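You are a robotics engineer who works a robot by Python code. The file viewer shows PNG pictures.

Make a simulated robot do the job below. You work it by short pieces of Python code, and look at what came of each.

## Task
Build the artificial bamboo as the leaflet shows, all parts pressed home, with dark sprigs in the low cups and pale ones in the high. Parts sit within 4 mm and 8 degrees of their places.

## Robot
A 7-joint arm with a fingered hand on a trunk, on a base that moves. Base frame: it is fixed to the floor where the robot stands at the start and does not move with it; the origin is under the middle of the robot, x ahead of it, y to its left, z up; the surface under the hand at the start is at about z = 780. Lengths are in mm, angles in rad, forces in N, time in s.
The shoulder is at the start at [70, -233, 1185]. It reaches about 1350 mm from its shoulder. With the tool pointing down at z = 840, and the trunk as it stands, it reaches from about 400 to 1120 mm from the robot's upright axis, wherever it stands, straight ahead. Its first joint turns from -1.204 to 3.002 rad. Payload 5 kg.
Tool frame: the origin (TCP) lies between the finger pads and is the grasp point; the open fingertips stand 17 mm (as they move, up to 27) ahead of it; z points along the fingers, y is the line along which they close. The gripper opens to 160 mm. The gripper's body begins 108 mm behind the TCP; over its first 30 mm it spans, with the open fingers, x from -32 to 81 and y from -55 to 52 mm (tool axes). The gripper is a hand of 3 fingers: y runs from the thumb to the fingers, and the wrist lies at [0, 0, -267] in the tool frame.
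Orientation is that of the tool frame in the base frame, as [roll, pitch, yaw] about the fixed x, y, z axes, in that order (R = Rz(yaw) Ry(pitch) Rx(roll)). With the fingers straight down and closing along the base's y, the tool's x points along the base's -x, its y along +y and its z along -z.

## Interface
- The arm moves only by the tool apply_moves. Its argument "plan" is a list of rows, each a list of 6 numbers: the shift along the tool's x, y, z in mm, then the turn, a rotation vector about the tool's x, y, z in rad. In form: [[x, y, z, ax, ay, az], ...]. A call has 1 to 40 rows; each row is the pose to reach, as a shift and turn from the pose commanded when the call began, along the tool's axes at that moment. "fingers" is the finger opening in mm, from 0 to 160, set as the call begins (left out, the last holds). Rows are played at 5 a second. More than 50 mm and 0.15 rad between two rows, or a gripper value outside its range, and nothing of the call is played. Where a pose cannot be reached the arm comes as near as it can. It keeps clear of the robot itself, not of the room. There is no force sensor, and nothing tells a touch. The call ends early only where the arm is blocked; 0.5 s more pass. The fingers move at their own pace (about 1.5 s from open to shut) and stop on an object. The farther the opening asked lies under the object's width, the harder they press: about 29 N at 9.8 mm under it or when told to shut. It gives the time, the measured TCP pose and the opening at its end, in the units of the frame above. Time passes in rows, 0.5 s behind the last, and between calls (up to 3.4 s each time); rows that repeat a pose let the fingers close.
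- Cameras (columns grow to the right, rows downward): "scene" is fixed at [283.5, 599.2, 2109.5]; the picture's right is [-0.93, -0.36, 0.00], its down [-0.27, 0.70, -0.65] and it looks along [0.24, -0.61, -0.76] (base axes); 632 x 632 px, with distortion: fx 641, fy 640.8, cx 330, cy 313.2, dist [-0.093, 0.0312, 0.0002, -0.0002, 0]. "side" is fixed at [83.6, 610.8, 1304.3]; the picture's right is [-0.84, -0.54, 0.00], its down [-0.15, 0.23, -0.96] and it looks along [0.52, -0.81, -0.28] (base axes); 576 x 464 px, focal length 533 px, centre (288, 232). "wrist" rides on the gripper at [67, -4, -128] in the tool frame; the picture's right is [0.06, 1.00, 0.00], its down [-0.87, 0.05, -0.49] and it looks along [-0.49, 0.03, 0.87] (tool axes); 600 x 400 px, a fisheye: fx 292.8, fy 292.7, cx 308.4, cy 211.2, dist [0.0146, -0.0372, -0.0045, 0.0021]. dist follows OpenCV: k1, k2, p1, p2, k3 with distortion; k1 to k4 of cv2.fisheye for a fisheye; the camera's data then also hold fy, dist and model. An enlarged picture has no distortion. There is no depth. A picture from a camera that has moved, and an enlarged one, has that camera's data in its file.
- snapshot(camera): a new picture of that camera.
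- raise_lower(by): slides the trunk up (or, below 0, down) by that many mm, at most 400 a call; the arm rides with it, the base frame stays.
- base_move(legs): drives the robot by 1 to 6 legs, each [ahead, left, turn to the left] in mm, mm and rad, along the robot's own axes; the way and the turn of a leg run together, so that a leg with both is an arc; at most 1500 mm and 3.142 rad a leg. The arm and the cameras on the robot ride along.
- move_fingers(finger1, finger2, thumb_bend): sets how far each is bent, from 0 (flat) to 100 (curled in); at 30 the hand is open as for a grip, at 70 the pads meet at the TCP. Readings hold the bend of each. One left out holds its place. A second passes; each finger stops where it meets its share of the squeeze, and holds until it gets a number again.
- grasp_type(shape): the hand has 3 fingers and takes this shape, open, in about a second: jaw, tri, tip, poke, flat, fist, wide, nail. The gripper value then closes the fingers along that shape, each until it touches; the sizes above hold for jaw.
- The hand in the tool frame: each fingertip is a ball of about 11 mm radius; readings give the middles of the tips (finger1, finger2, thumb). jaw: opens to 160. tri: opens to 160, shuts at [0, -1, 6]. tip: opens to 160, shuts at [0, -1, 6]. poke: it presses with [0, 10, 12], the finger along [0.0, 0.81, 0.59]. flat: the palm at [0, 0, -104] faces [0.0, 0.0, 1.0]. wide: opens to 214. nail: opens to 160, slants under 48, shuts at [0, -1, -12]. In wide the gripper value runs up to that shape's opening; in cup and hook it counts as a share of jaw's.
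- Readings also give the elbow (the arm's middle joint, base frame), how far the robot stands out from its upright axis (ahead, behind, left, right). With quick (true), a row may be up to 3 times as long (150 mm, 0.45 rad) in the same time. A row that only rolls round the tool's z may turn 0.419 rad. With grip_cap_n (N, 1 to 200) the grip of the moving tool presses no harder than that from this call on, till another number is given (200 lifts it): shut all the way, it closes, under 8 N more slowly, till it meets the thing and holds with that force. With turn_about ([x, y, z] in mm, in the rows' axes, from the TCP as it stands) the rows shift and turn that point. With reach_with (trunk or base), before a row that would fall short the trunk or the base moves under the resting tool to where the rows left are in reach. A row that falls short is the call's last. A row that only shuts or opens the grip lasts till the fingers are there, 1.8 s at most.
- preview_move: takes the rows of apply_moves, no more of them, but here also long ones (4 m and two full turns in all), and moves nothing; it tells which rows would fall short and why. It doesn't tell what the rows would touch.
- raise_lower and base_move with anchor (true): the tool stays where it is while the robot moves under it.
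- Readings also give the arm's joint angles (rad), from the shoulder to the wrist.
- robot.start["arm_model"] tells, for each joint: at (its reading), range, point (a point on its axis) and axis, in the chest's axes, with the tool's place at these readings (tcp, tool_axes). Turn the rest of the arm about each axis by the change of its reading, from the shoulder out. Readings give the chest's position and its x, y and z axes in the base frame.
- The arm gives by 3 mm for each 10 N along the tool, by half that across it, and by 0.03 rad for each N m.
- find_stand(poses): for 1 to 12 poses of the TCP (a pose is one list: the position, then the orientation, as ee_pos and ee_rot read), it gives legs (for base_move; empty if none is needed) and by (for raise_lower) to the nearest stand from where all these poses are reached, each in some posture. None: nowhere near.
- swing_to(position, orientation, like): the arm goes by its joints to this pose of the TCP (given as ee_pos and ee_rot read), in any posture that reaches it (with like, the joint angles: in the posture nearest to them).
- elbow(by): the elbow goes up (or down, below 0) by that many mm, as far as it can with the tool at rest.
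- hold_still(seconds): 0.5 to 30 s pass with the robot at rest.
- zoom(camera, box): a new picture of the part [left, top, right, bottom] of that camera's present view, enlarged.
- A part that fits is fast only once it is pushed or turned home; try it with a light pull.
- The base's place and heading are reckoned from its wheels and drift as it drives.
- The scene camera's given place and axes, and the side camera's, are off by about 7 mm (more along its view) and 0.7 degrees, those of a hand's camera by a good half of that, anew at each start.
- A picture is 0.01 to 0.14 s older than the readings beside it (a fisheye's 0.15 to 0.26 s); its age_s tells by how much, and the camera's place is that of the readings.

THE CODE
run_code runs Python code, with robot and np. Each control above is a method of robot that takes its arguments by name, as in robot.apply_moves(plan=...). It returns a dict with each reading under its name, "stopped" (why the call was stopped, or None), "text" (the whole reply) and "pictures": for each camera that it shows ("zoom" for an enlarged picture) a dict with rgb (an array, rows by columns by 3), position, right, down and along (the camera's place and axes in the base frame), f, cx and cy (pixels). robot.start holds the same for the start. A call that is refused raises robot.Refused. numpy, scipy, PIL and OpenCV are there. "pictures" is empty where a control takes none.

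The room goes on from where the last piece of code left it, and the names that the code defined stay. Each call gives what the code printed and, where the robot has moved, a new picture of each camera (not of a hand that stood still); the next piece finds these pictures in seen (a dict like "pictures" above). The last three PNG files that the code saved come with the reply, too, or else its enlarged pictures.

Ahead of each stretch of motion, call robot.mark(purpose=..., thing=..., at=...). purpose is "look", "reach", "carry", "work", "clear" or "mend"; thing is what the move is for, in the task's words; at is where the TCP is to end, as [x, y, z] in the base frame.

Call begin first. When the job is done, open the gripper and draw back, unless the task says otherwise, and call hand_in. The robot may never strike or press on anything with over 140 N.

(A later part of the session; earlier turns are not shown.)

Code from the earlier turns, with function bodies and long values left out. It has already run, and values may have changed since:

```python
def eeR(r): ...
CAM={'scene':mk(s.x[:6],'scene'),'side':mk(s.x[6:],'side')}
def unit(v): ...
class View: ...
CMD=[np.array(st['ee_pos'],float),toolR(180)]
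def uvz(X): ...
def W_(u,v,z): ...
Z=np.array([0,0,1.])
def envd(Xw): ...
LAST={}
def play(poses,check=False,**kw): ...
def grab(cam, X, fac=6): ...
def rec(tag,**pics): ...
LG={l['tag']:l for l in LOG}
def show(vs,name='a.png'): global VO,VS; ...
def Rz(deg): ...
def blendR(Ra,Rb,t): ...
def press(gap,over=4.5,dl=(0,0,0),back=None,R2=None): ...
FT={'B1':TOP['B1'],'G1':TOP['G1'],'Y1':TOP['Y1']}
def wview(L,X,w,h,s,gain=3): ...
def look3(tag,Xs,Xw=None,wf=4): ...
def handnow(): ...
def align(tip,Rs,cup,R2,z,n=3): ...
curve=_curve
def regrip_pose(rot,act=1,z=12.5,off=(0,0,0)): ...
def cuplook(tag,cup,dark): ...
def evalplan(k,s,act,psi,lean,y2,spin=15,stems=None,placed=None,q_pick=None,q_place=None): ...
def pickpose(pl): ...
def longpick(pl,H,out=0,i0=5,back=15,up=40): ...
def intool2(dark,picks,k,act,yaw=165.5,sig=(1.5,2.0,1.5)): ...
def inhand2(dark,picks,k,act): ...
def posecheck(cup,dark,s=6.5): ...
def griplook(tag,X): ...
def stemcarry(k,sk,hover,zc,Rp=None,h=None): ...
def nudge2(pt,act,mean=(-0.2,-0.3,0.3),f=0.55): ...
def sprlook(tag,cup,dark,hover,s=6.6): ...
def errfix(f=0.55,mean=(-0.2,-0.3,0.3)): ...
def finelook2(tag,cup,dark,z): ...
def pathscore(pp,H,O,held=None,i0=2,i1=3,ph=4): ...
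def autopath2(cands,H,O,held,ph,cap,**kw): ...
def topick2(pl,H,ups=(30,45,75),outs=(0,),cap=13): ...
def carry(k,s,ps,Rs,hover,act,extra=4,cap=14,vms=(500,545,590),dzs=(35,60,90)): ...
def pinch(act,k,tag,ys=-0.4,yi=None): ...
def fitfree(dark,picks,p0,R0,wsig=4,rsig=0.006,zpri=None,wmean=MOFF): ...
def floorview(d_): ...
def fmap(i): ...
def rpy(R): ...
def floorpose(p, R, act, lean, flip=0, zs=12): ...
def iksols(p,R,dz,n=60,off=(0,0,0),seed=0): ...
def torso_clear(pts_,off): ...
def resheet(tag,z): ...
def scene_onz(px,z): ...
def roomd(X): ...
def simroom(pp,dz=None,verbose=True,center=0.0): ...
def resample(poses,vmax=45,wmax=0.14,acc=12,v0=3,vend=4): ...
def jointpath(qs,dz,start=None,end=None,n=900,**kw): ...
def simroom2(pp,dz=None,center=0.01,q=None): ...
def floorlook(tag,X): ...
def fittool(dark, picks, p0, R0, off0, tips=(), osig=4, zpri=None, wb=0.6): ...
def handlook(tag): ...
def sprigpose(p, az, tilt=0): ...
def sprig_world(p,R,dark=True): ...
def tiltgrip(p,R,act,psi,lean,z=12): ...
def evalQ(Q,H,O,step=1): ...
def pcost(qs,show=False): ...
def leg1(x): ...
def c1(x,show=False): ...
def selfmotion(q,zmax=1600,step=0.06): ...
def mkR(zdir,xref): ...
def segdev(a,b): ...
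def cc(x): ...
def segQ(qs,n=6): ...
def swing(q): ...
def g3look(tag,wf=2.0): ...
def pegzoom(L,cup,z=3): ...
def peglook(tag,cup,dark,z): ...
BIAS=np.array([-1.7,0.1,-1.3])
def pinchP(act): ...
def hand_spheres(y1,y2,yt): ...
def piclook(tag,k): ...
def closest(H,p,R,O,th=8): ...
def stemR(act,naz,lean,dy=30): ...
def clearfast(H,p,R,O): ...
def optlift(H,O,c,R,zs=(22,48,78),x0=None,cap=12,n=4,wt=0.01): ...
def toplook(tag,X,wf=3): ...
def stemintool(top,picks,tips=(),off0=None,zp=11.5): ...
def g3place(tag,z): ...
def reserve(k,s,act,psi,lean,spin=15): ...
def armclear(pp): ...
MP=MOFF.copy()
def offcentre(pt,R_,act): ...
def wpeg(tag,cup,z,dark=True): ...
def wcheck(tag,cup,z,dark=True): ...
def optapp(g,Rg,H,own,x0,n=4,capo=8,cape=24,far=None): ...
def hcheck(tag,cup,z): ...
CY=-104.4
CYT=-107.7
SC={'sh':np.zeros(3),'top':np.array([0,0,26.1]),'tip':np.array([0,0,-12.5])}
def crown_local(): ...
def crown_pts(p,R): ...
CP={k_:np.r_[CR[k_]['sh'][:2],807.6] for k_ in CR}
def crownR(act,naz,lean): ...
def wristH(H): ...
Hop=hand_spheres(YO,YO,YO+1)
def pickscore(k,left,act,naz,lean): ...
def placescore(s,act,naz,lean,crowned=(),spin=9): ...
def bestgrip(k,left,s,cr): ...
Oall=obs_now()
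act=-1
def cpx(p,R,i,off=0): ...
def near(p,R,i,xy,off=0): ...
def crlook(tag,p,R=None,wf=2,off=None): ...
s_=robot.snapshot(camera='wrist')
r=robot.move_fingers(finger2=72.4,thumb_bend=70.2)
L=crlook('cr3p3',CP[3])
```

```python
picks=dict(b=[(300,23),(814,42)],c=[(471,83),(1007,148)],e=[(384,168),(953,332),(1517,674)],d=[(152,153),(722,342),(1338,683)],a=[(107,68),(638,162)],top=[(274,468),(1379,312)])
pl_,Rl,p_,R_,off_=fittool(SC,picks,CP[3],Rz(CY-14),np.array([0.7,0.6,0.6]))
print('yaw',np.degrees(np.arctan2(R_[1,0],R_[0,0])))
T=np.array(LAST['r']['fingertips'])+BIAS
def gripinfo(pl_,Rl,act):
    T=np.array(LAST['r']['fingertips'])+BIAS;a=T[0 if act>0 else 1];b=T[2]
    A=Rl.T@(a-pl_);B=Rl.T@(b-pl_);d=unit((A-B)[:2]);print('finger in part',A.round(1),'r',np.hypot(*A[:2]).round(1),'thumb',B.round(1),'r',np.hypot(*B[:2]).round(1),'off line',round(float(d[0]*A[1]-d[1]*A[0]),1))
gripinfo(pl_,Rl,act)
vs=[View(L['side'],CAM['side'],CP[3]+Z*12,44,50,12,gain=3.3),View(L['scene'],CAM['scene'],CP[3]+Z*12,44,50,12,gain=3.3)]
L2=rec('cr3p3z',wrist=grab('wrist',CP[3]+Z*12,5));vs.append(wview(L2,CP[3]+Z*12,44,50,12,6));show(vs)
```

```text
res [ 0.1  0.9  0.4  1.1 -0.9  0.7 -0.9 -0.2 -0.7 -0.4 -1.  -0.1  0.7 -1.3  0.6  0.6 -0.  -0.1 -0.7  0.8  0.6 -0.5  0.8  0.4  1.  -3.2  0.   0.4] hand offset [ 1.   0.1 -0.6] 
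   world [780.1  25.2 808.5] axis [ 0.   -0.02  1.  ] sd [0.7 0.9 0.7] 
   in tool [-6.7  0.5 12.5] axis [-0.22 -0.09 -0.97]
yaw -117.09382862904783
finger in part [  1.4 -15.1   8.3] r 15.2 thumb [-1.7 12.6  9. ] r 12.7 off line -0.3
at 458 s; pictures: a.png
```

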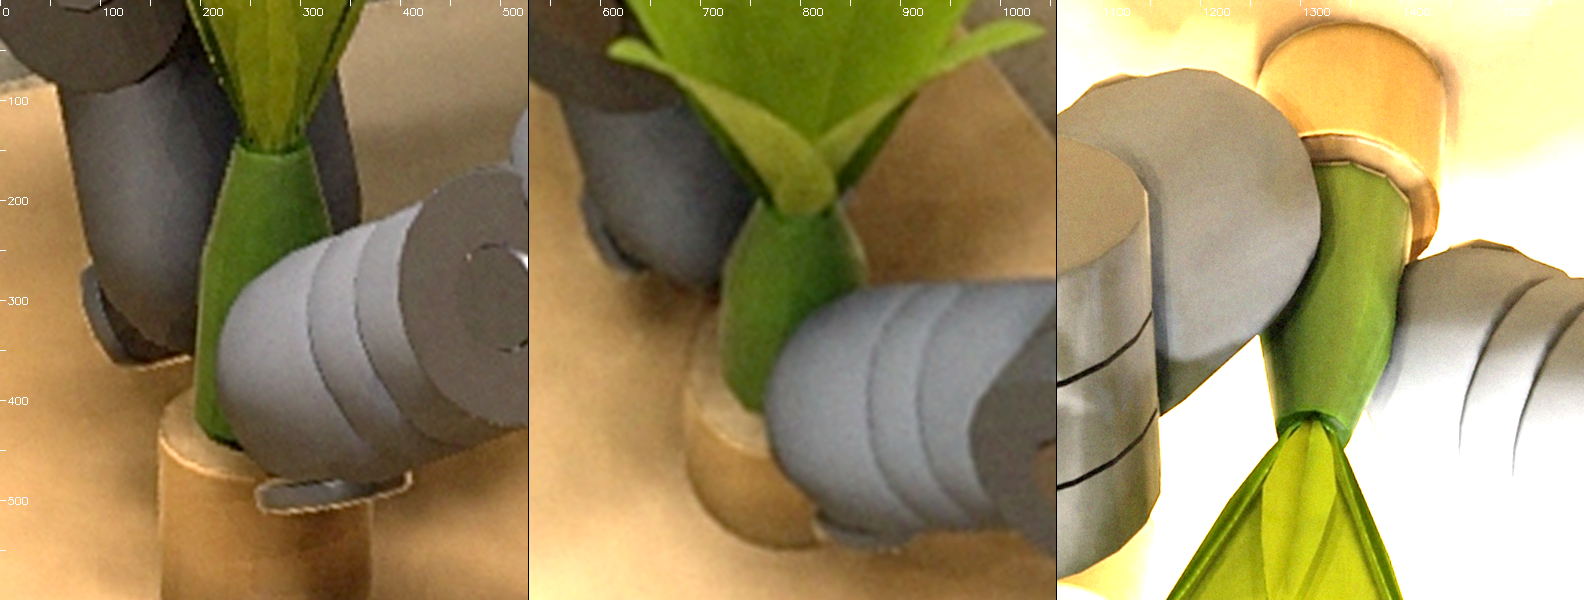

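```python
r=robot.move_fingers(finger2=73.0,thumb_bend=71.3);LAST['r']=r;print(r['fingertips'],r['bend'],r['finger_gap'],r['stopped'])
L=crlook('cr3p4',p_,R_,off=off_)
```

```text
[[14.6, 45.6, 6.9], [-15.5, 14.2, 6.2], [-0.1, -10.3, 4.5]] [52.0, 68.0, 70.0] 42.6 None
{'sh': [273, 617], 'top': [275, 467], 'tip': [272, 687], 'c': [466, 92], 'b': [298, 33], 'a': [107, 74], 'd': [151, 163], 'e': [380, 174]}
{'sh': [819, 515], 'top': [821, 427], 'tip': [818, 556], 'c': [1003, 154], 'b': [813, 53], 'a': [639, 171], 'd': [721, 349], 'e': [949, 338]}
{'sh': [1393, 221], 'top': [1381, 311], 'tip': [1398, 184], 'c': [1483, 583], 'b': [1195, 548], 'a': [1163, 624], 'd': [1339, 679], 'e': [1518, 668]}
at 459 s; pictures: scene, wrist, side, a.png
```

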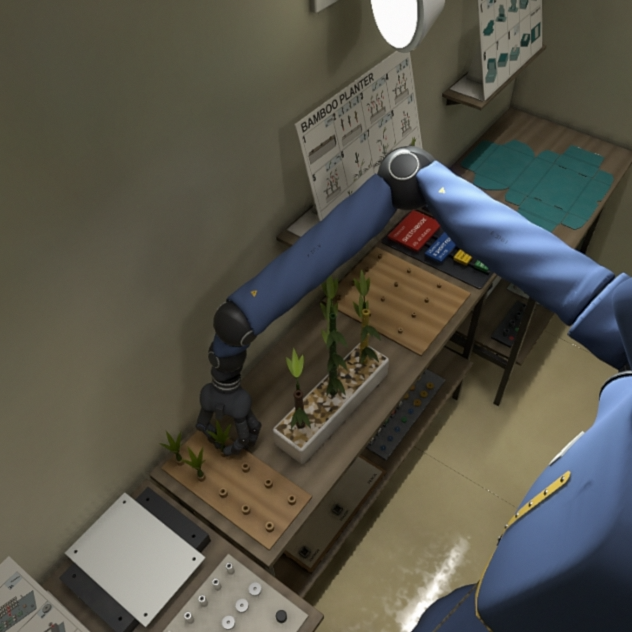

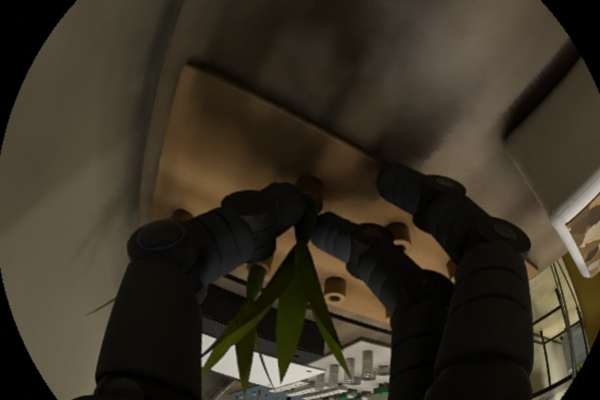

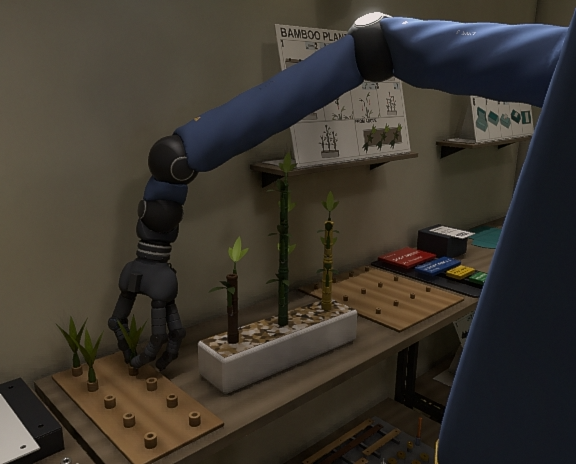

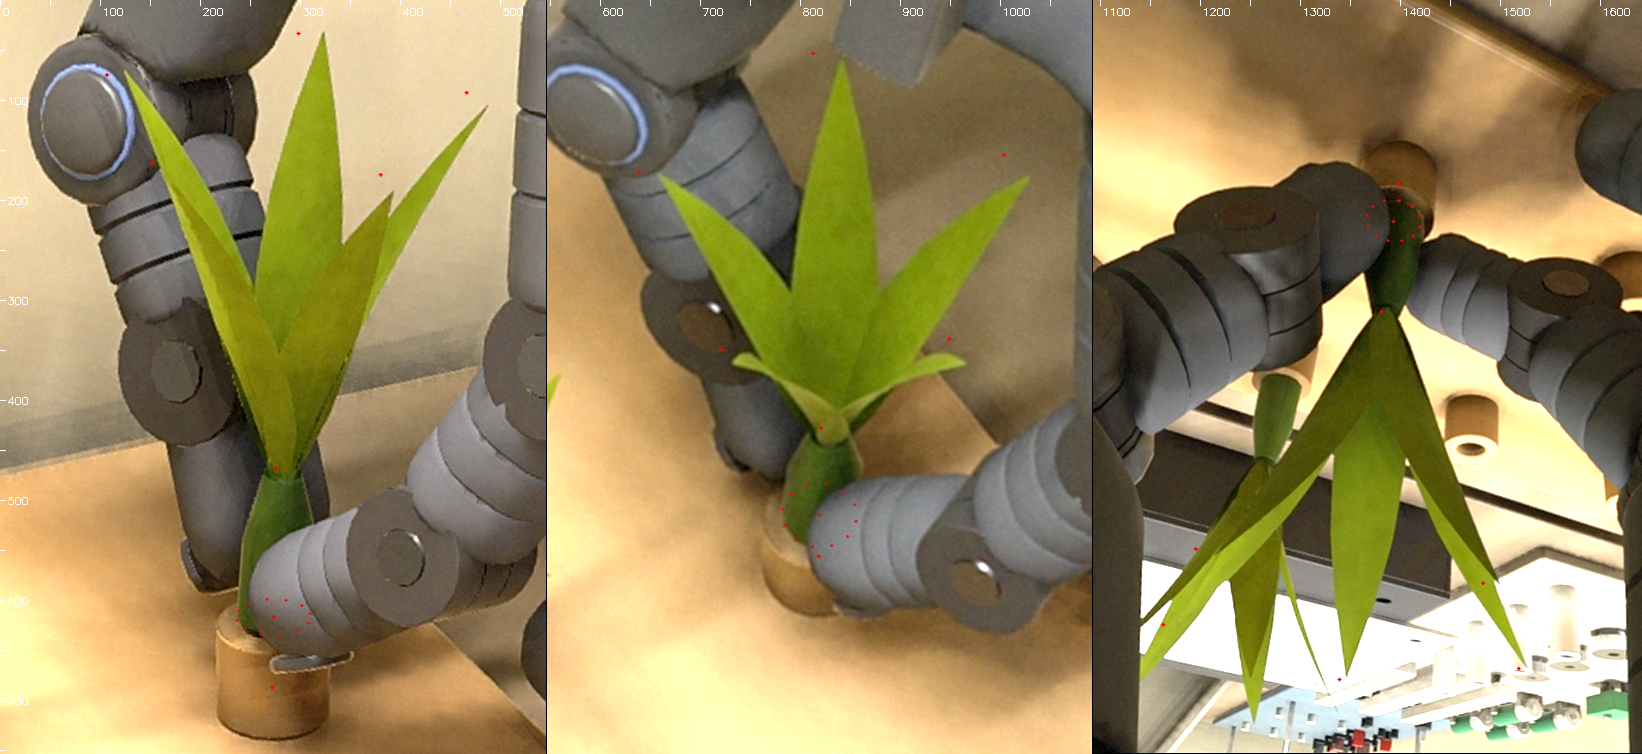

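```python
picks=dict(b=[(324,31),(842,58)],c=[(487,105),(1030,176)],e=[(393,190),(966,362),(1527,668)],d=[(170,175),(733,360),(1346,678)],a=[(124,70),(660,174)],top=[(283,477),(1386,311)])
pl_,Rl,p_,R_,off_=fittool(SC,picks,p_,R_,off_)
print('yaw',np.degrees(np.arctan2(R_[1,0],R_[0,0])));gripinfo(pl_,Rl,act)
sk=FT['Y2'].copy();Hn=handnow()
def others(sk,crowned=()):
    O=np.vstack([Oall]+[crown_pts(FT[j],Rz(CYT)) for j in crowned]);O=O[np.linalg.norm(O[:,:3]-sk-Z*60,axis=1)<280]
    return O[~(np.linalg.norm(O[:,:2]-sk[:2],axis=1)<3)]
O=others(sk);cup=sk
for dyaw in (-144,-72,-4,0,72):
    Rp=Rz(CYT+dyaw)@Rl.T;g=sk-Rp@pl_
    print(dyaw,'closed',[round(clearfast(Hn,g+Z*z,Rp,O),1) for z in (-2,15,35)],'open',[[round(clearfast(hand_spheres(y,y,y),g+Z*z,Rp,O),1) for z in (0,20,40,60,85)] for y in (36,46)],round((envd(g+Hn[:,:3]@Rp.T)-Hn[:,3]).min()))
Rp=Rz(CYT)@Rl.T;g=sk-Rp@pl_;print(closest(Hn,g,Rp,O,14));print(closest(Hop,g+Z*20,Rp,O,14))
```

```text
res [ 0.2  1.7  0.4  1.5 -0.2 -0.3 -1.  -0.2 -0.6  0.  -1.2 -0.5  1.  -0.8 -2.6 -1.2  0.5 -0.1 -0.   0.5  1.6  1.5  0.7  0.2  1.7 -2.9 -1.2  0.4] hand offset [-0.3 -0.8 -0.6] 
   world [779.   23.9 808.5] axis [-0.03 -0.01  1.  ] sd [0.7 0.9 0.7] 
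   in tool [-6.2  0.5 11.7] axis [-0.24 -0.06 -0.97]
yaw -119.62853418996824
finger in part [  2.5 -16.8   8.4] r 17.0 thumb [-1.8 11.9  7.9] r 12.0 off line -0.0
-144 closed [np.float64(8.1), np.float64(15.3), np.float64(15.1)] open [[np.float64(4.5), np.float64(4.7), np.float64(2.5), np.float64(4.0), np.float64(4.0)], [np.float64(1.0), np.float64(1.0), np.float64(-0.6), np.float64(1.4), np.float64(-1.8)]] 111
-72 closed [np.float64(1.4), np.float64(10.7), np.float64(26.4)] open [[np.float64(-8.6), np.float64(1.8), np.float64(17.5), np.float64(34.4), np.float64(56.5)], [np.float64(-8.5), np.float64(-3.4), np.float64(12.7), np.float64(30.3), np.float64(53.1)]] 84
-4 closed [np.float64(6.7), np.float64(14.9), np.float64(18.4)] open [[np.float64(13.1), np.float64(17.9), np.float64(12.0), np.float64(14.6), np.float64(13.4)], [np.float64(7.9), np.float64(10.9), np.float64(12.4), np.float64(11.6), np.float64(8.8)]] 61
0 closed [np.float64(7.5), np.float64(15.5), np.float64(15.4)] open [[np.float64(10.4), np.float64(15.7), np.float64(7.6), np.float64(10.7), np.float64(10.9)], [np.float64(4.3), np.float64(8.3), np.float64(8.0), np.float64(7.7), np.float64(5.4)]] 55
72 closed [np.float64(-8.1), np.float64(-9.0), np.float64(-1.7)] open [[np.float64(-7.0), np.float64(-8.8), np.float64(6.9), np.float64(20.8), np.float64(27.0)], [np.float64(-6.1), np.float64(-11.9), np.float64(1.5), np.float64(18.8), np.float64(26.4)]] 39
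[(20, 8.2, [11.0, -21.0, -1.0], 3.75), (21, 12.5, [12.0, -24.0, 8.0], 1.3)]
[(20, 9.6, [57.0, 26.0, 37.0], 0.3), (21, 7.5, [57.0, 26.0, 37.0], 0.3), (22, 9.8, [57.0, 26.0, 37.0], 0.3), (23, 11.6, [57.0, 26.0, 37.0], 0.3)]
at 459 s; pictures: none, as the robot has not moved
```

```python
def heldcrown(pl_,Rl): 
    A=crown_pts(pl_,Rl);pg=np.array([np.r_[pl_+Rl@[0,0,z],3.9] for z in (-3,-7,-11)]);return np.vstack([A,pg])
def pathfull(pp,c,R):
    full=[];prev=(c,R)
    for p,R_ in pp: full+=[((prev[0]+p)/2,blendR(prev[1],R_,.5)),(p,R_)];prev=(p,R_)
    return full
c,R=CMD[0].copy(),CMD[1].copy()
pl0=np.array([-6.4,0.6,12.0]);Rl0=Rl.copy();Hd=heldcrown(pl0,Rl0)
Rp=Rz(CYT-1)@Rl0.T;hov=sk+Z*24-Rp@pl0-MP
Oc=np.vstack([Oall]+[crown_pts(CP[j],Rz(CY)) for j in (1,2)]);Oc=Oc[Oc[:,2]>800]
HH=np.vstack([Hn,Hd]);res=[]
print(uvz(c),uvz(hov),uvz(FT['G3']),Oall[:,2].max())
rel=-R[:,1]*0.6
for zt in (1235,1250,1265):
  for v1 in (690,720,745):
    for v2 in (625,660,690):
      for u1 in (-120,-70):
        way=[(c+rel+Z*45,R),(W_(u1,v1,zt-45),blendR(R,Rp,.5)),(W_(40,v2,zt+10),Rp),(hov+Z*(zt-hov[2]-20),Rp),(hov,Rp)]
        pp=curve(way,rad=[22,90,60,70],wmax=0.145,v0=4)
        F=pathfull(pp,c,R)
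        a=[clearfast(HH,p+MP,R_,Oc) for p,R_ in F if np.linalg.norm(p-hov)>60];e=min((envd(p+Hn[:,:3]@R_.T)-Hn[:,3]).min() for p,R_ in F)
        b=min(clearfast(HH,p+MP,R_,O) for p,R_ in F if np.linalg.norm(p-hov)<=60)
        res.append((round(min(a),1),round(b,1),round(e,1),len(pp),zt,v1,v2,u1,pp,np.round(a).tolist()))
res.sort(key=lambda b:-min(b[0],18)-min(b[2],25)*0.5+b[3]*0.7)
for b in res[:6]: print(b[:8])
print(res[0][9]);pp=res[0][8];mm,a,em,Q=armclear(pp);print(mm,a,em,Q[::4].round(2),Q[-1].round(2))
```

```text
[-213.86  749.67  818.5 ] [ 149.54  619.73 1073.41] [  27.75  622.35 1129.03] 1171.4302469057493
(np.float64(25.7), np.float64(12.9), np.float64(62.1), 22, 1235, 690, 660, -70)
(np.float64(25.7), np.float64(12.9), np.float64(62.1), 22, 1235, 690, 690, -70)
(np.float64(25.7), np.float64(12.9), np.float64(62.0), 22, 1235, 720, 660, -70)
(np.float64(25.7), np.float64(12.9), np.float64(62.0), 22, 1235, 720, 690, -70)
(np.float64(25.7), np.float64(13.0), np.float64(62.0), 23, 1235, 690, 625, -120)
(np.float64(25.7), np.float64(13.1), np.float64(62.0), 23, 1235, 690, 625, -70)
[26.0, 26.0, 29.0, 32.0, 42.0, 50.0, 58.0, 50.0, 43.0, 40.0, 37.0, 38.0, 36.0, 42.0, 51.0, 58.0, 54.0, 56.0, 52.0, 56.0, 61.0, 65.0, 61.0, 58.0, 55.0, 56.0, 56.0, 51.0, 46.0, 49.0, 52.0, 54.0, 50.0, 48.0, 37.0, 31.0]
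0.2839209528301847 63.43155894656627 9.617382319517732e-13 [[ 1.75  0.18 -2.11  1.53 -0.8   0.27 -0.62]
 [ 1.92  0.29 -2.06  1.67 -0.89  0.37 -0.61]
 [ 2.13  0.42 -2.02  1.77 -1.    0.56 -0.67]
 [ 2.34  0.59 -2.08  1.83 -1.13  0.76 -0.92]
 [ 2.38  0.79 -2.19  1.96 -1.17  0.69 -1.06]
 [ 2.26  0.81 -2.22  2.01 -1.08  0.54 -1.04]] [ 2.25  0.81 -2.23  2.01 -1.07  0.53 -1.04]
at 459 s; pictures: none, as the robot has not moved
```

```python
way=[(c+rel*1.0+Z*45,R),(W_(-75,700,1195),blendR(R,Rp,.5)),(W_(40,655,1245),Rp),(hov+Z*(1215-hov[2]),Rp),(hov,Rp)]
pp=curve(way,rad=[22,90,60,70],wmax=0.145,v0=3)
pp[0]=(pp[0][0]+rel*0.7,pp[0][1])
print([np.round(p-c,1).tolist() for p,_ in pp[:4]],len(pp),min(clearfast(HH,p+MP,R_,Oc) for p,R_ in pathfull(pp,c,R)))
robot.mark(purpose='carry',thing='first crown',at=[float(x) for x in sk-Rp@pl0-MP])
r=play(pp,check=True);print(r['fingertips'],r['bend'])
def crnow(pl_,Rl,off=None):
    r=LAST['r'];Rt=eeR(r);return np.array(r['ee_pos'])+(MP if off is None else off)+Rt@pl_,Rt@Rl
p_,R_=crnow(pl0,Rl0)
def crlook(tag,p,R,off,wf=2,sk_=None):
    X=p+Z*36;L=look3(tag,X,X,wf)
    vs=[View(L['side'],CAM['side'],X,84,130,6.5,gain=3.3),View(L['scene'],CAM['scene'],X,84,130,6.5,gain=3.3),wview(L,X,100,153,5.5,3)]
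    for i,v in enumerate(vs):
        o=off if i==2 else 0
        v.dots(np.array([p+R@SC[n]-o for n in SC]),(255,0,0),1.3);v.circ(p-o,5.85,(255,0,0),n=12)
        if sk_ is not None: v.circ(sk_-o,5.5,(255,0,255),n=12)
    show(vs)
    for i in range(3): print(cpx(p,R,i,off if i==2 else 0))
    return L
L=crlook('cr3h',p_,R_,MP,sk_=sk)
```

```text
[[0.5, 0.1, 8.6], [0.3, -0.0, 28.3], [-2.9, -4.9, 58.1], [-12.1, -18.3, 95.2]] 23 6.399999999987747
t 463.7 pos [560.1, -303.8, 1071.0] -cmd [-0.9 -0.9 -2.4] mrad [2. 1. 1.] gap 41.8 q [ 2.21  0.84 -2.15  2.03 -1.12  0.51 -1.03] elbow [ 541.  356. 1511.] chest z 1291.6 
[[14.6, 45.6, 6.9], [-15.8, 14.5, 6.3], [-0.5, -9.0, 4.6]] [52.0, 68.0, 70.0]
{'sh': [273, 650], 'top': [273, 485], 'tip': [273, 729], 'c': [408, 75], 'b': [193, 69], 'a': [84, 98], 'd': [237, 123], 'e': [442, 108]}
{'sh': [819, 578], 'top': [819, 466], 'tip': [819, 631], 'c': [931, 80], 'b': [706, 80], 'a': [634, 233], 'd': [818, 330], 'e': [1003, 233]}
{'sh': [1387, 291], 'top': [1379, 384], 'tip': [1390, 253], 'c': [1510, 667], 'b': [1217, 638], 'a': [1166, 712], 'd': [1343, 762], 'e': [1531, 747]}
at 464 s; pictures: scene, wrist, side, a.png
```

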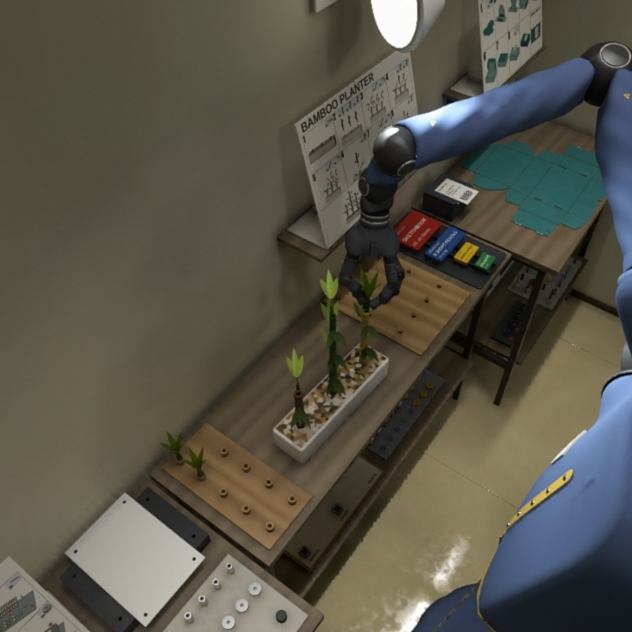

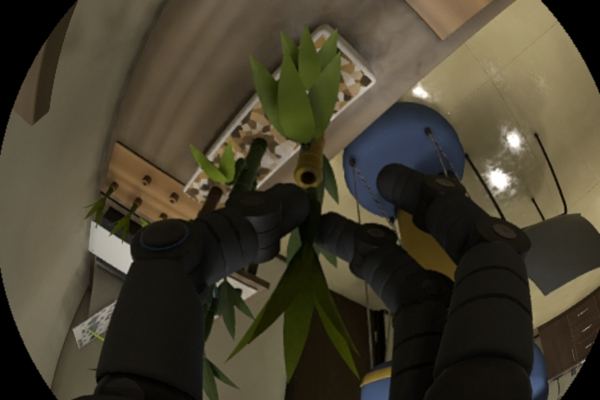

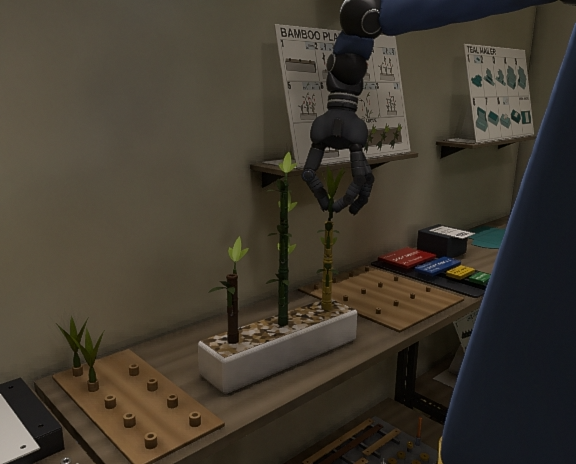

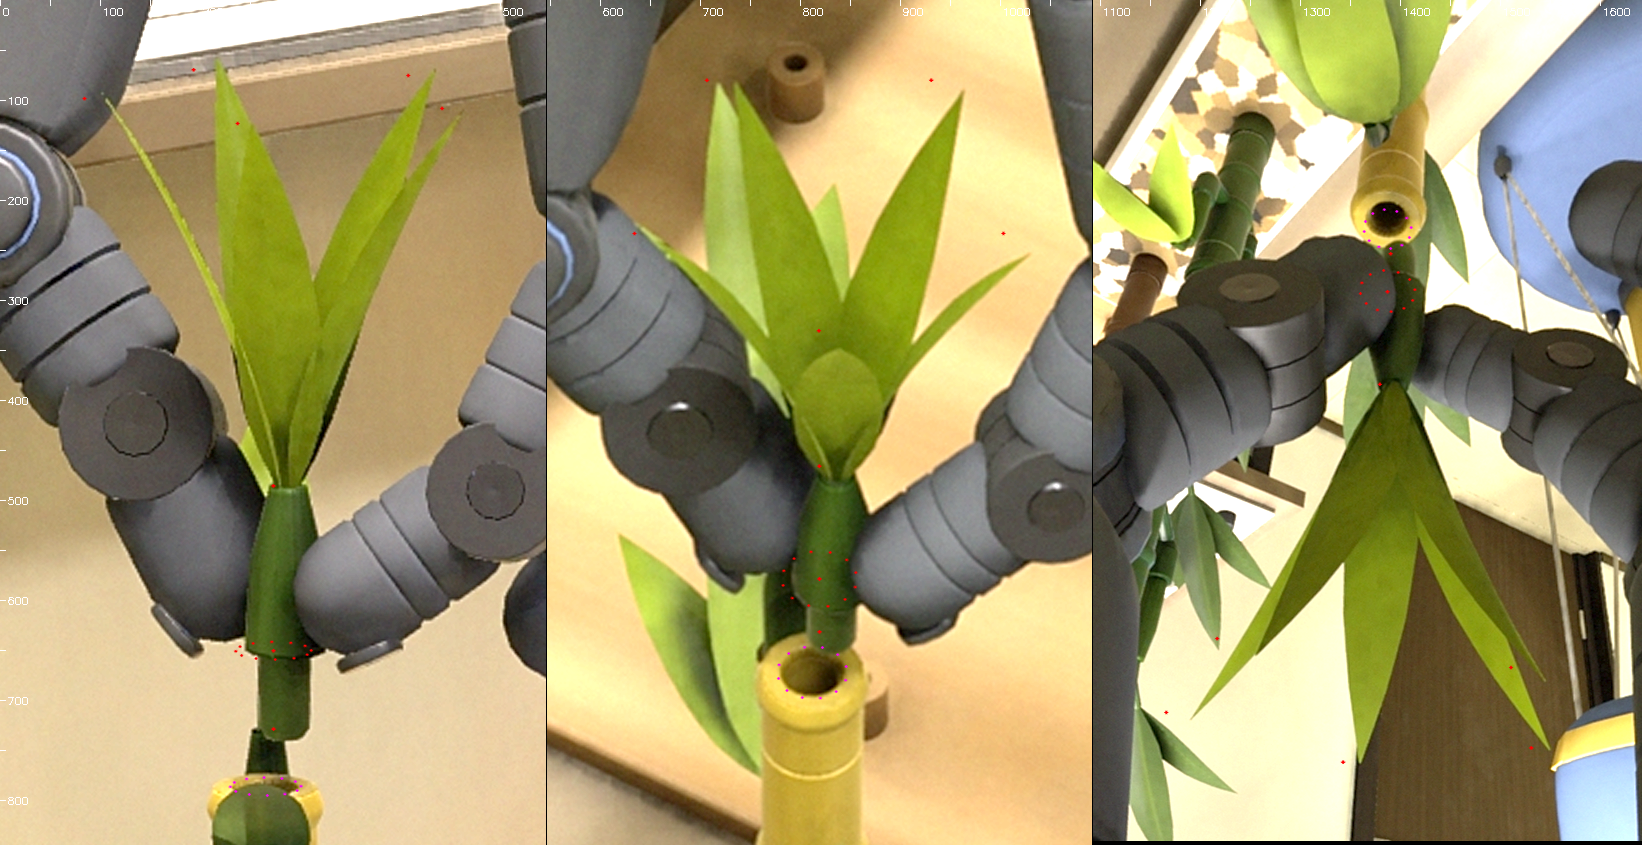

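```python
SC['tip']=np.array([0,0,-13.0])
picks=dict(b=[(218,57),(736,82),(1255,658)],c=[(436,68),(963,90),(1546,682)],e=[(461,113),(1029,254),(1551,751)],a=[(105,95),(1190,720)],d=[(1361,763)],top=[(289,487),(834,479),(1396,385)],sh=[(284,651)],tip=[(283,733)])
pl_,Rl,p_,R_,off_=fittool(SC,picks,p_,R_,MP)
print('yaw',np.degrees(np.arctan2(R_[1,0],R_[0,0])),'tip-sk',(p_+R_@SC['tip']-sk).round(1));gripinfo(pl_,Rl,act)
def pegview(tag,p,R,sk,off=None,new=True):
    X=sk+Z*10;off=MP if off is None else off
    L=look3(tag,X,X,6) if new else LG[tag]
    vs=[View(L['side'],CAM['side'],X,30,46,16,gain=3.5),View(L['scene'],CAM['scene'],X,30,46,16,gain=3.5),wview(L,X,30,40,18,3.5)]
    for i,v in enumerate(vs):
        o=off if i==2 else 0
        v.circ(p-o,5.85,(255,0,0),n=16).circ(p+R@SC['tip']-o,3.85,(255,0,0),n=12).circ(sk-o,4.35,(255,0,255),n=16).circ(sk-o,8.5,(255,0,255),n=16)
        v.dots(p+R@SC['top']-o,(255,0,0),1.3)
    show(vs);return L
L=pegview('cr3hz',p_,R_,sk,off_)
```

```text
   res [ 0.1  1.8  0.2  1.3  0.3 -0.6 -1.1  1.8 -0.6  1.2  0.4  0.1  0.1  0.2 -0.3 -0.1  0.3 -0.3 -0.3 -0.1  0.1  0.4 -0.2  0.1 -0.2 -1.2  1.  -2.7 -1.3  0.4  0.7 -1.2  0.6 -1.5] hand offset [1.4 1.6 0.2] 
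   world [ 556.3 -295.4 1061.7] axis [-0.03  0.02  1.  ] sd [0.7 0.8 0.6] 
   in tool [-5.6  2.9 11.1] axis [-0.27 -0.05 -0.96]
yaw -110.23936545849241 tip-sk [-3.  -0.8  9.4]
finger in part [  0.8 -15.5   8.6] r 15.6 thumb [-3.6 12.2  7.2] r 12.7 off line -1.7
at 464 s; pictures: a.png
```

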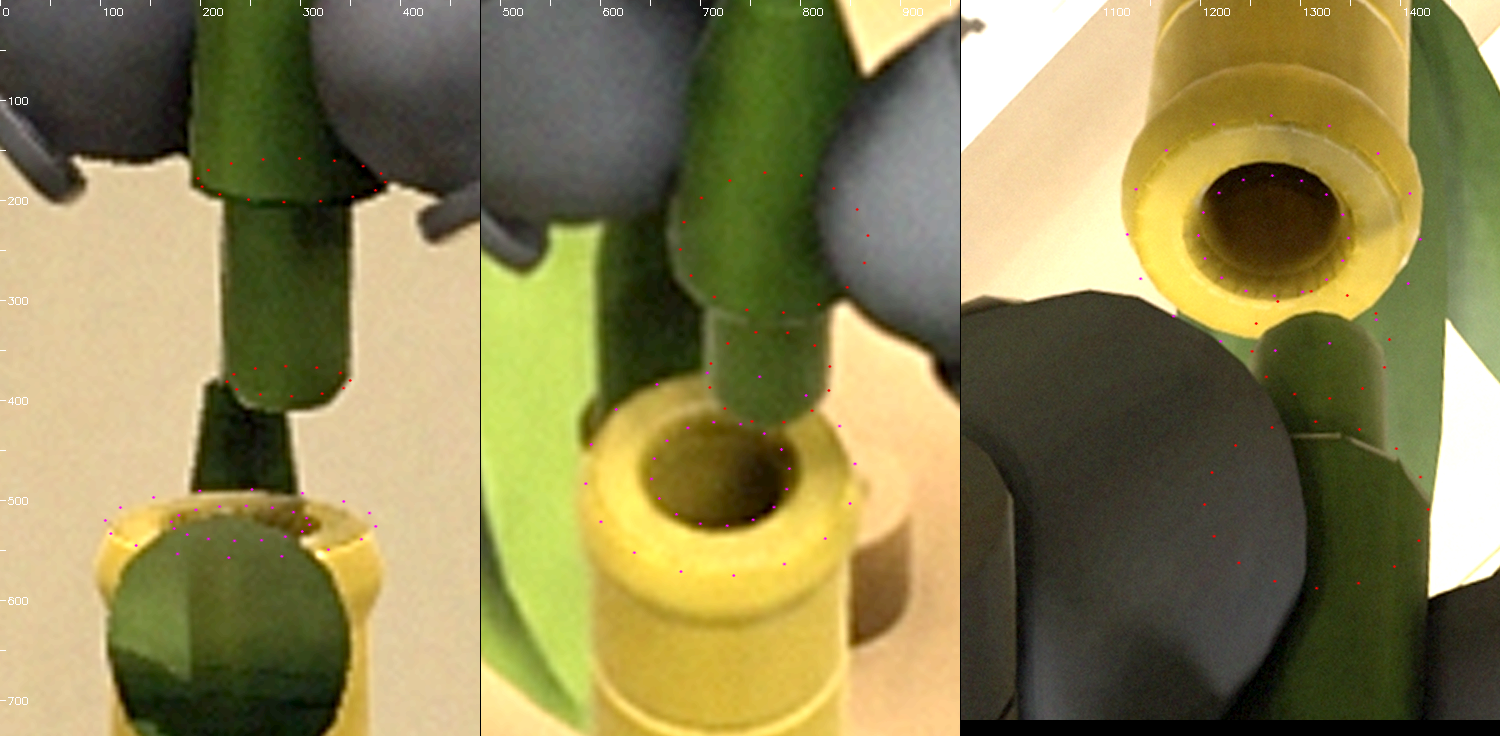

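```python
SC['tip']=np.array([0,0,-13.6])
for n in 'abcde': SC[n][2]=87.6
p_=p_+np.array([0.15,0.4,-0.4]);tip=p_+R_@SC['tip'];print(tip-sk)
R2=Rz(CYT-1.0)
r=play(align(tip,R_,sk,R2,2.0));print(r['fingertips'],r['bend'])
p_=sk+Z*15.6;R_=R2
L=pegview('cr3al',p_,R_,sk,off_)
```

```text
[-2.83 -0.39  8.37]
t 464.6 pos [563.2, -301.8, 1065.0] -cmd [-1.5  1.  -1.7] mrad [3. 3. 2.] gap 41.8 q [ 2.19  0.82 -2.16  2.   -1.12  0.54 -1.07] elbow [ 536.  364. 1511.] chest z 1291.6 
[[14.6, 45.6, 6.9], [-15.8, 14.5, 6.3], [-0.5, -9.0, 4.6]] [52.0, 68.0, 70.0]
at 465 s; pictures: scene, wrist, side, a.png
```

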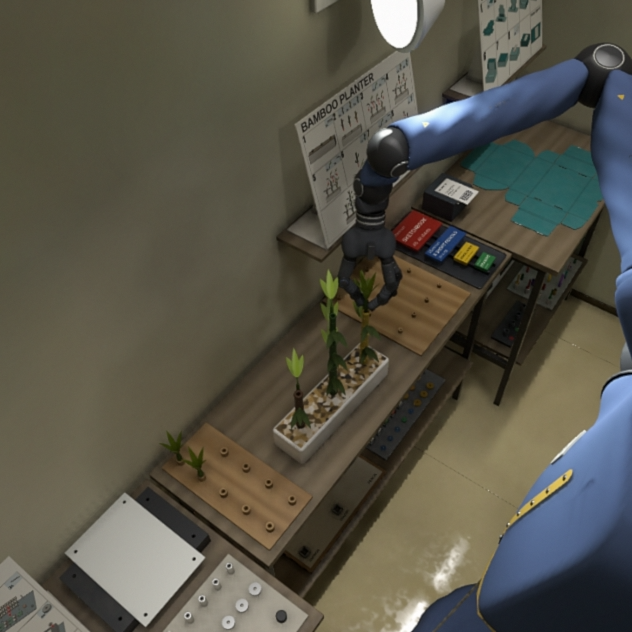

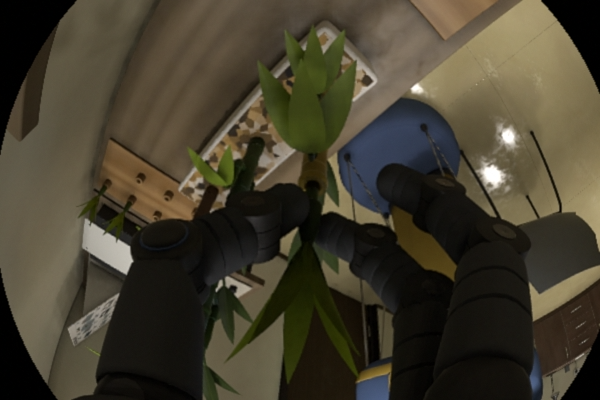

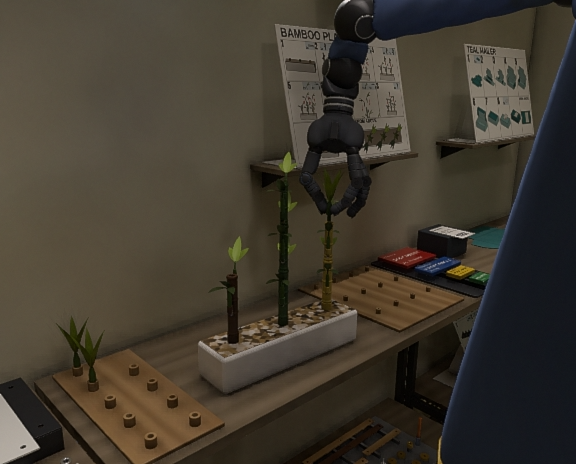

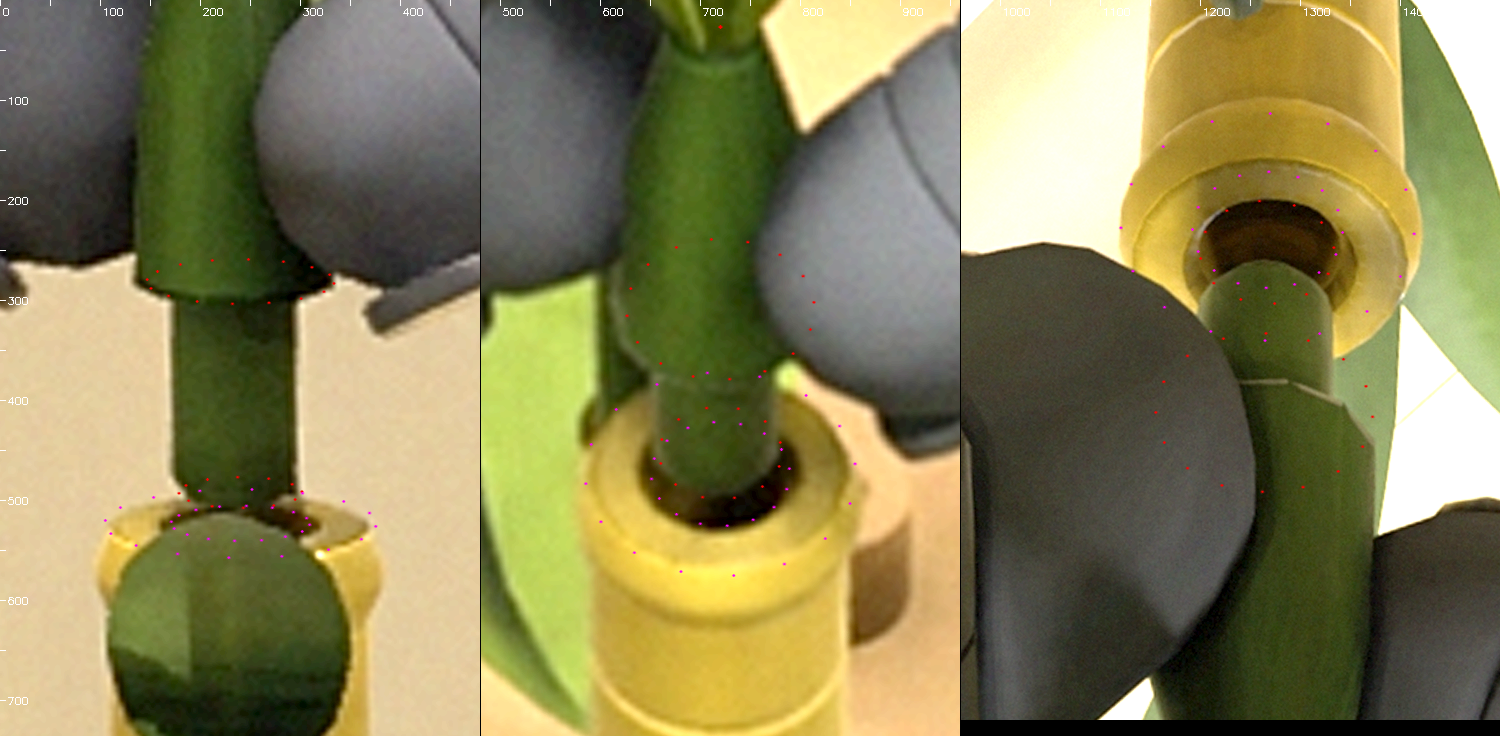

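```python
c,R=CMD[0].copy(),CMD[1].copy();dl=np.array([-0.3,-0.3,0])
r=play([(c+dl-Z*z,R) for z in (2,5,8,10)]);print(r['fingertips'],r['bend'])
p_=sk+Z*5.7
L=crlook('cr3in',p_,R_,off_,sk_=sk)
```

```text
t 465.8 pos [564.6, -303.0, 1055.4] -cmd [ 0.2  0.1 -1.3] mrad [2. 2. 2.] gap 41.8 q [ 2.17  0.82 -2.16  2.   -1.11  0.53 -1.07] elbow [ 536.  367. 1506.] chest z 1291.6 
[[14.6, 45.6, 6.9], [-15.8, 14.5, 6.3], [-0.5, -9.0, 4.6]] [52.0, 68.0, 70.0]
{'sh': [273, 649], 'top': [273, 485], 'tip': [273, 734], 'c': [409, 70], 'b': [194, 63], 'a': [84, 95], 'd': [237, 123], 'e': [442, 107]}
{'sh': [819, 577], 'top': [819, 466], 'tip': [819, 634], 'c': [932, 79], 'b': [707, 79], 'a': [634, 233], 'd': [818, 332], 'e': [1003, 234]}
{'sh': [1380, 278], 'top': [1378, 374], 'tip': [1381, 235], 'c': [1541, 669], 'b': [1248, 652], 'a': [1180, 720], 'd': [1353, 758], 'e': [1545, 738]}
at 466 s; pictures: scene, wrist, side, a.png
```

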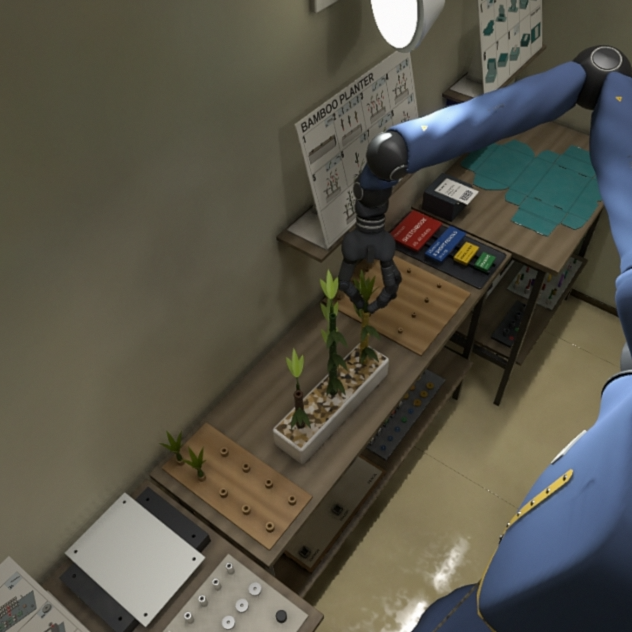

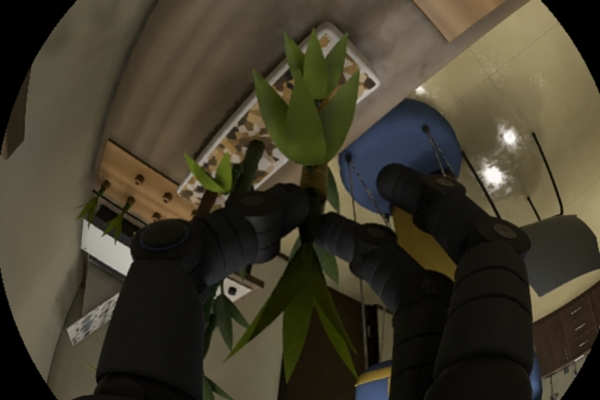

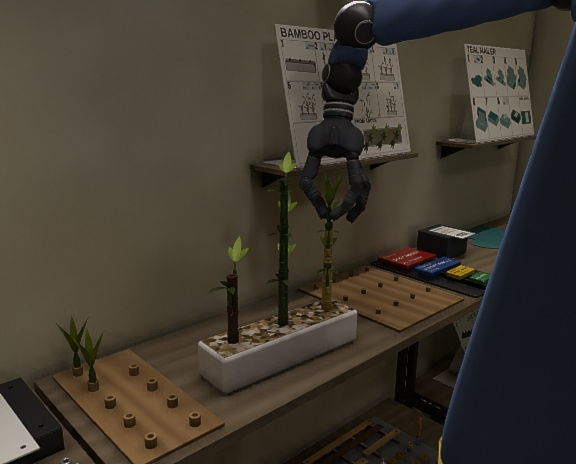

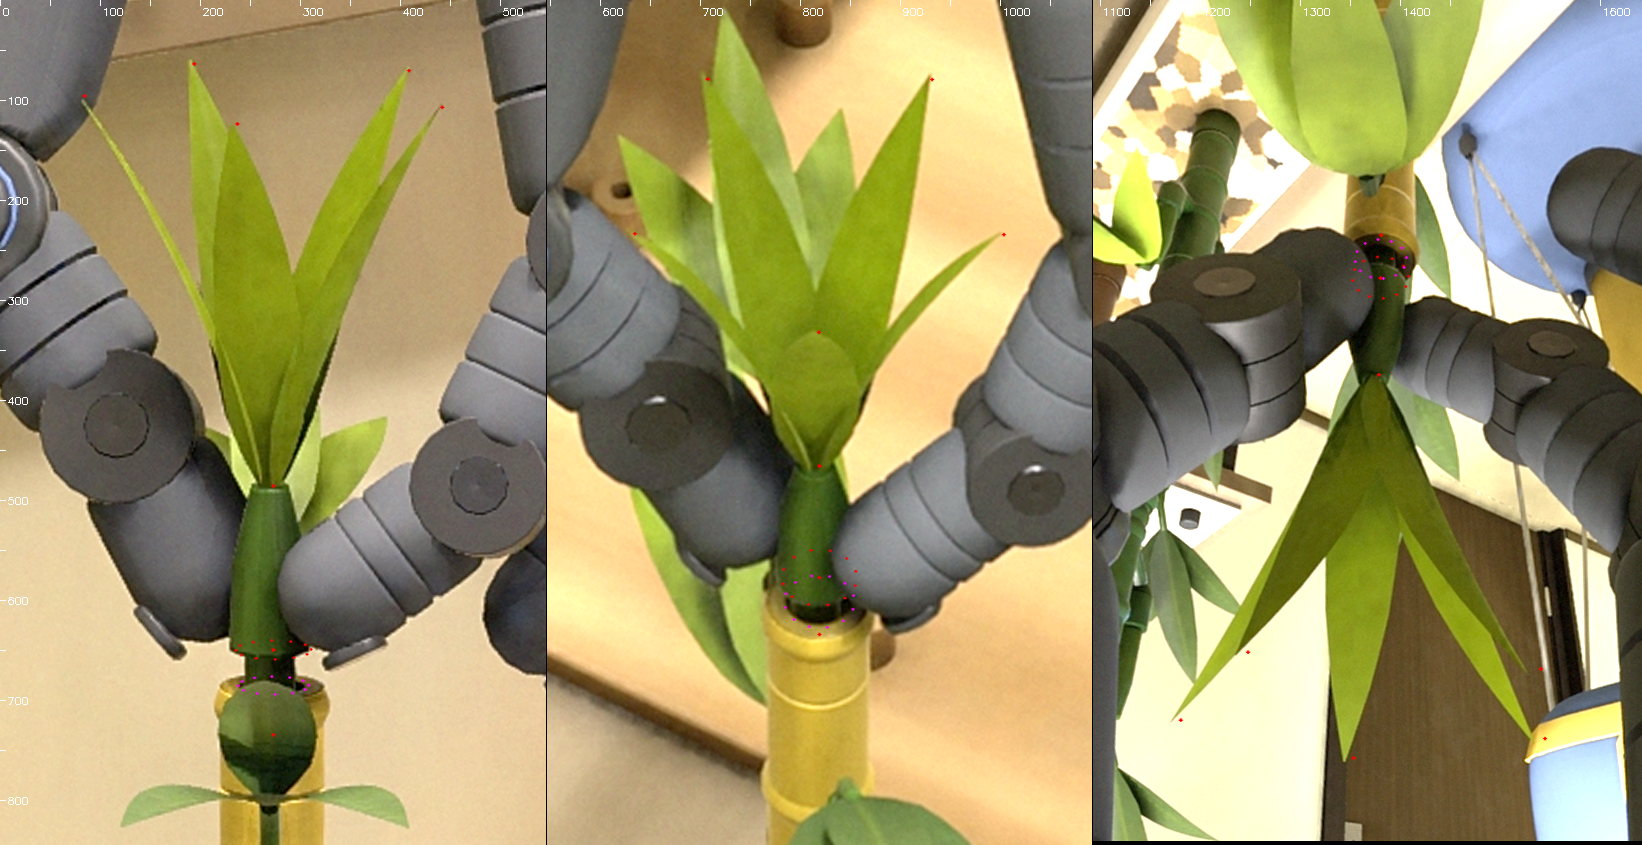

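```python
robot.mark(purpose='work',thing='first crown, pressed home on the yellow stem',at=[float(x) for x in CMD[0]-Z*5.8])
r=press(5.8,4.4,(-0.3,0,0),back=1.6);print(r['fingertips'],r['bend'])
L=pegview('cr3pr',sk,Rz(CYT),sk,off_)
```

```text
t 467.5 pos [563.3, -302.4, 1049.3] -cmd [-0.8  0.7 -3.2] mrad [ 3. -0.  0.] gap 41.9 q [ 2.17  0.83 -2.16  2.   -1.11  0.52 -1.07] elbow [ 540.  371. 1502.] chest z 1291.4 
[[14.6, 45.6, 6.9], [-15.8, 14.5, 6.3], [-0.5, -9.0, 4.6]] [52.0, 68.0, 71.0]
at 468 s; pictures: scene, wrist, side, a.png
```

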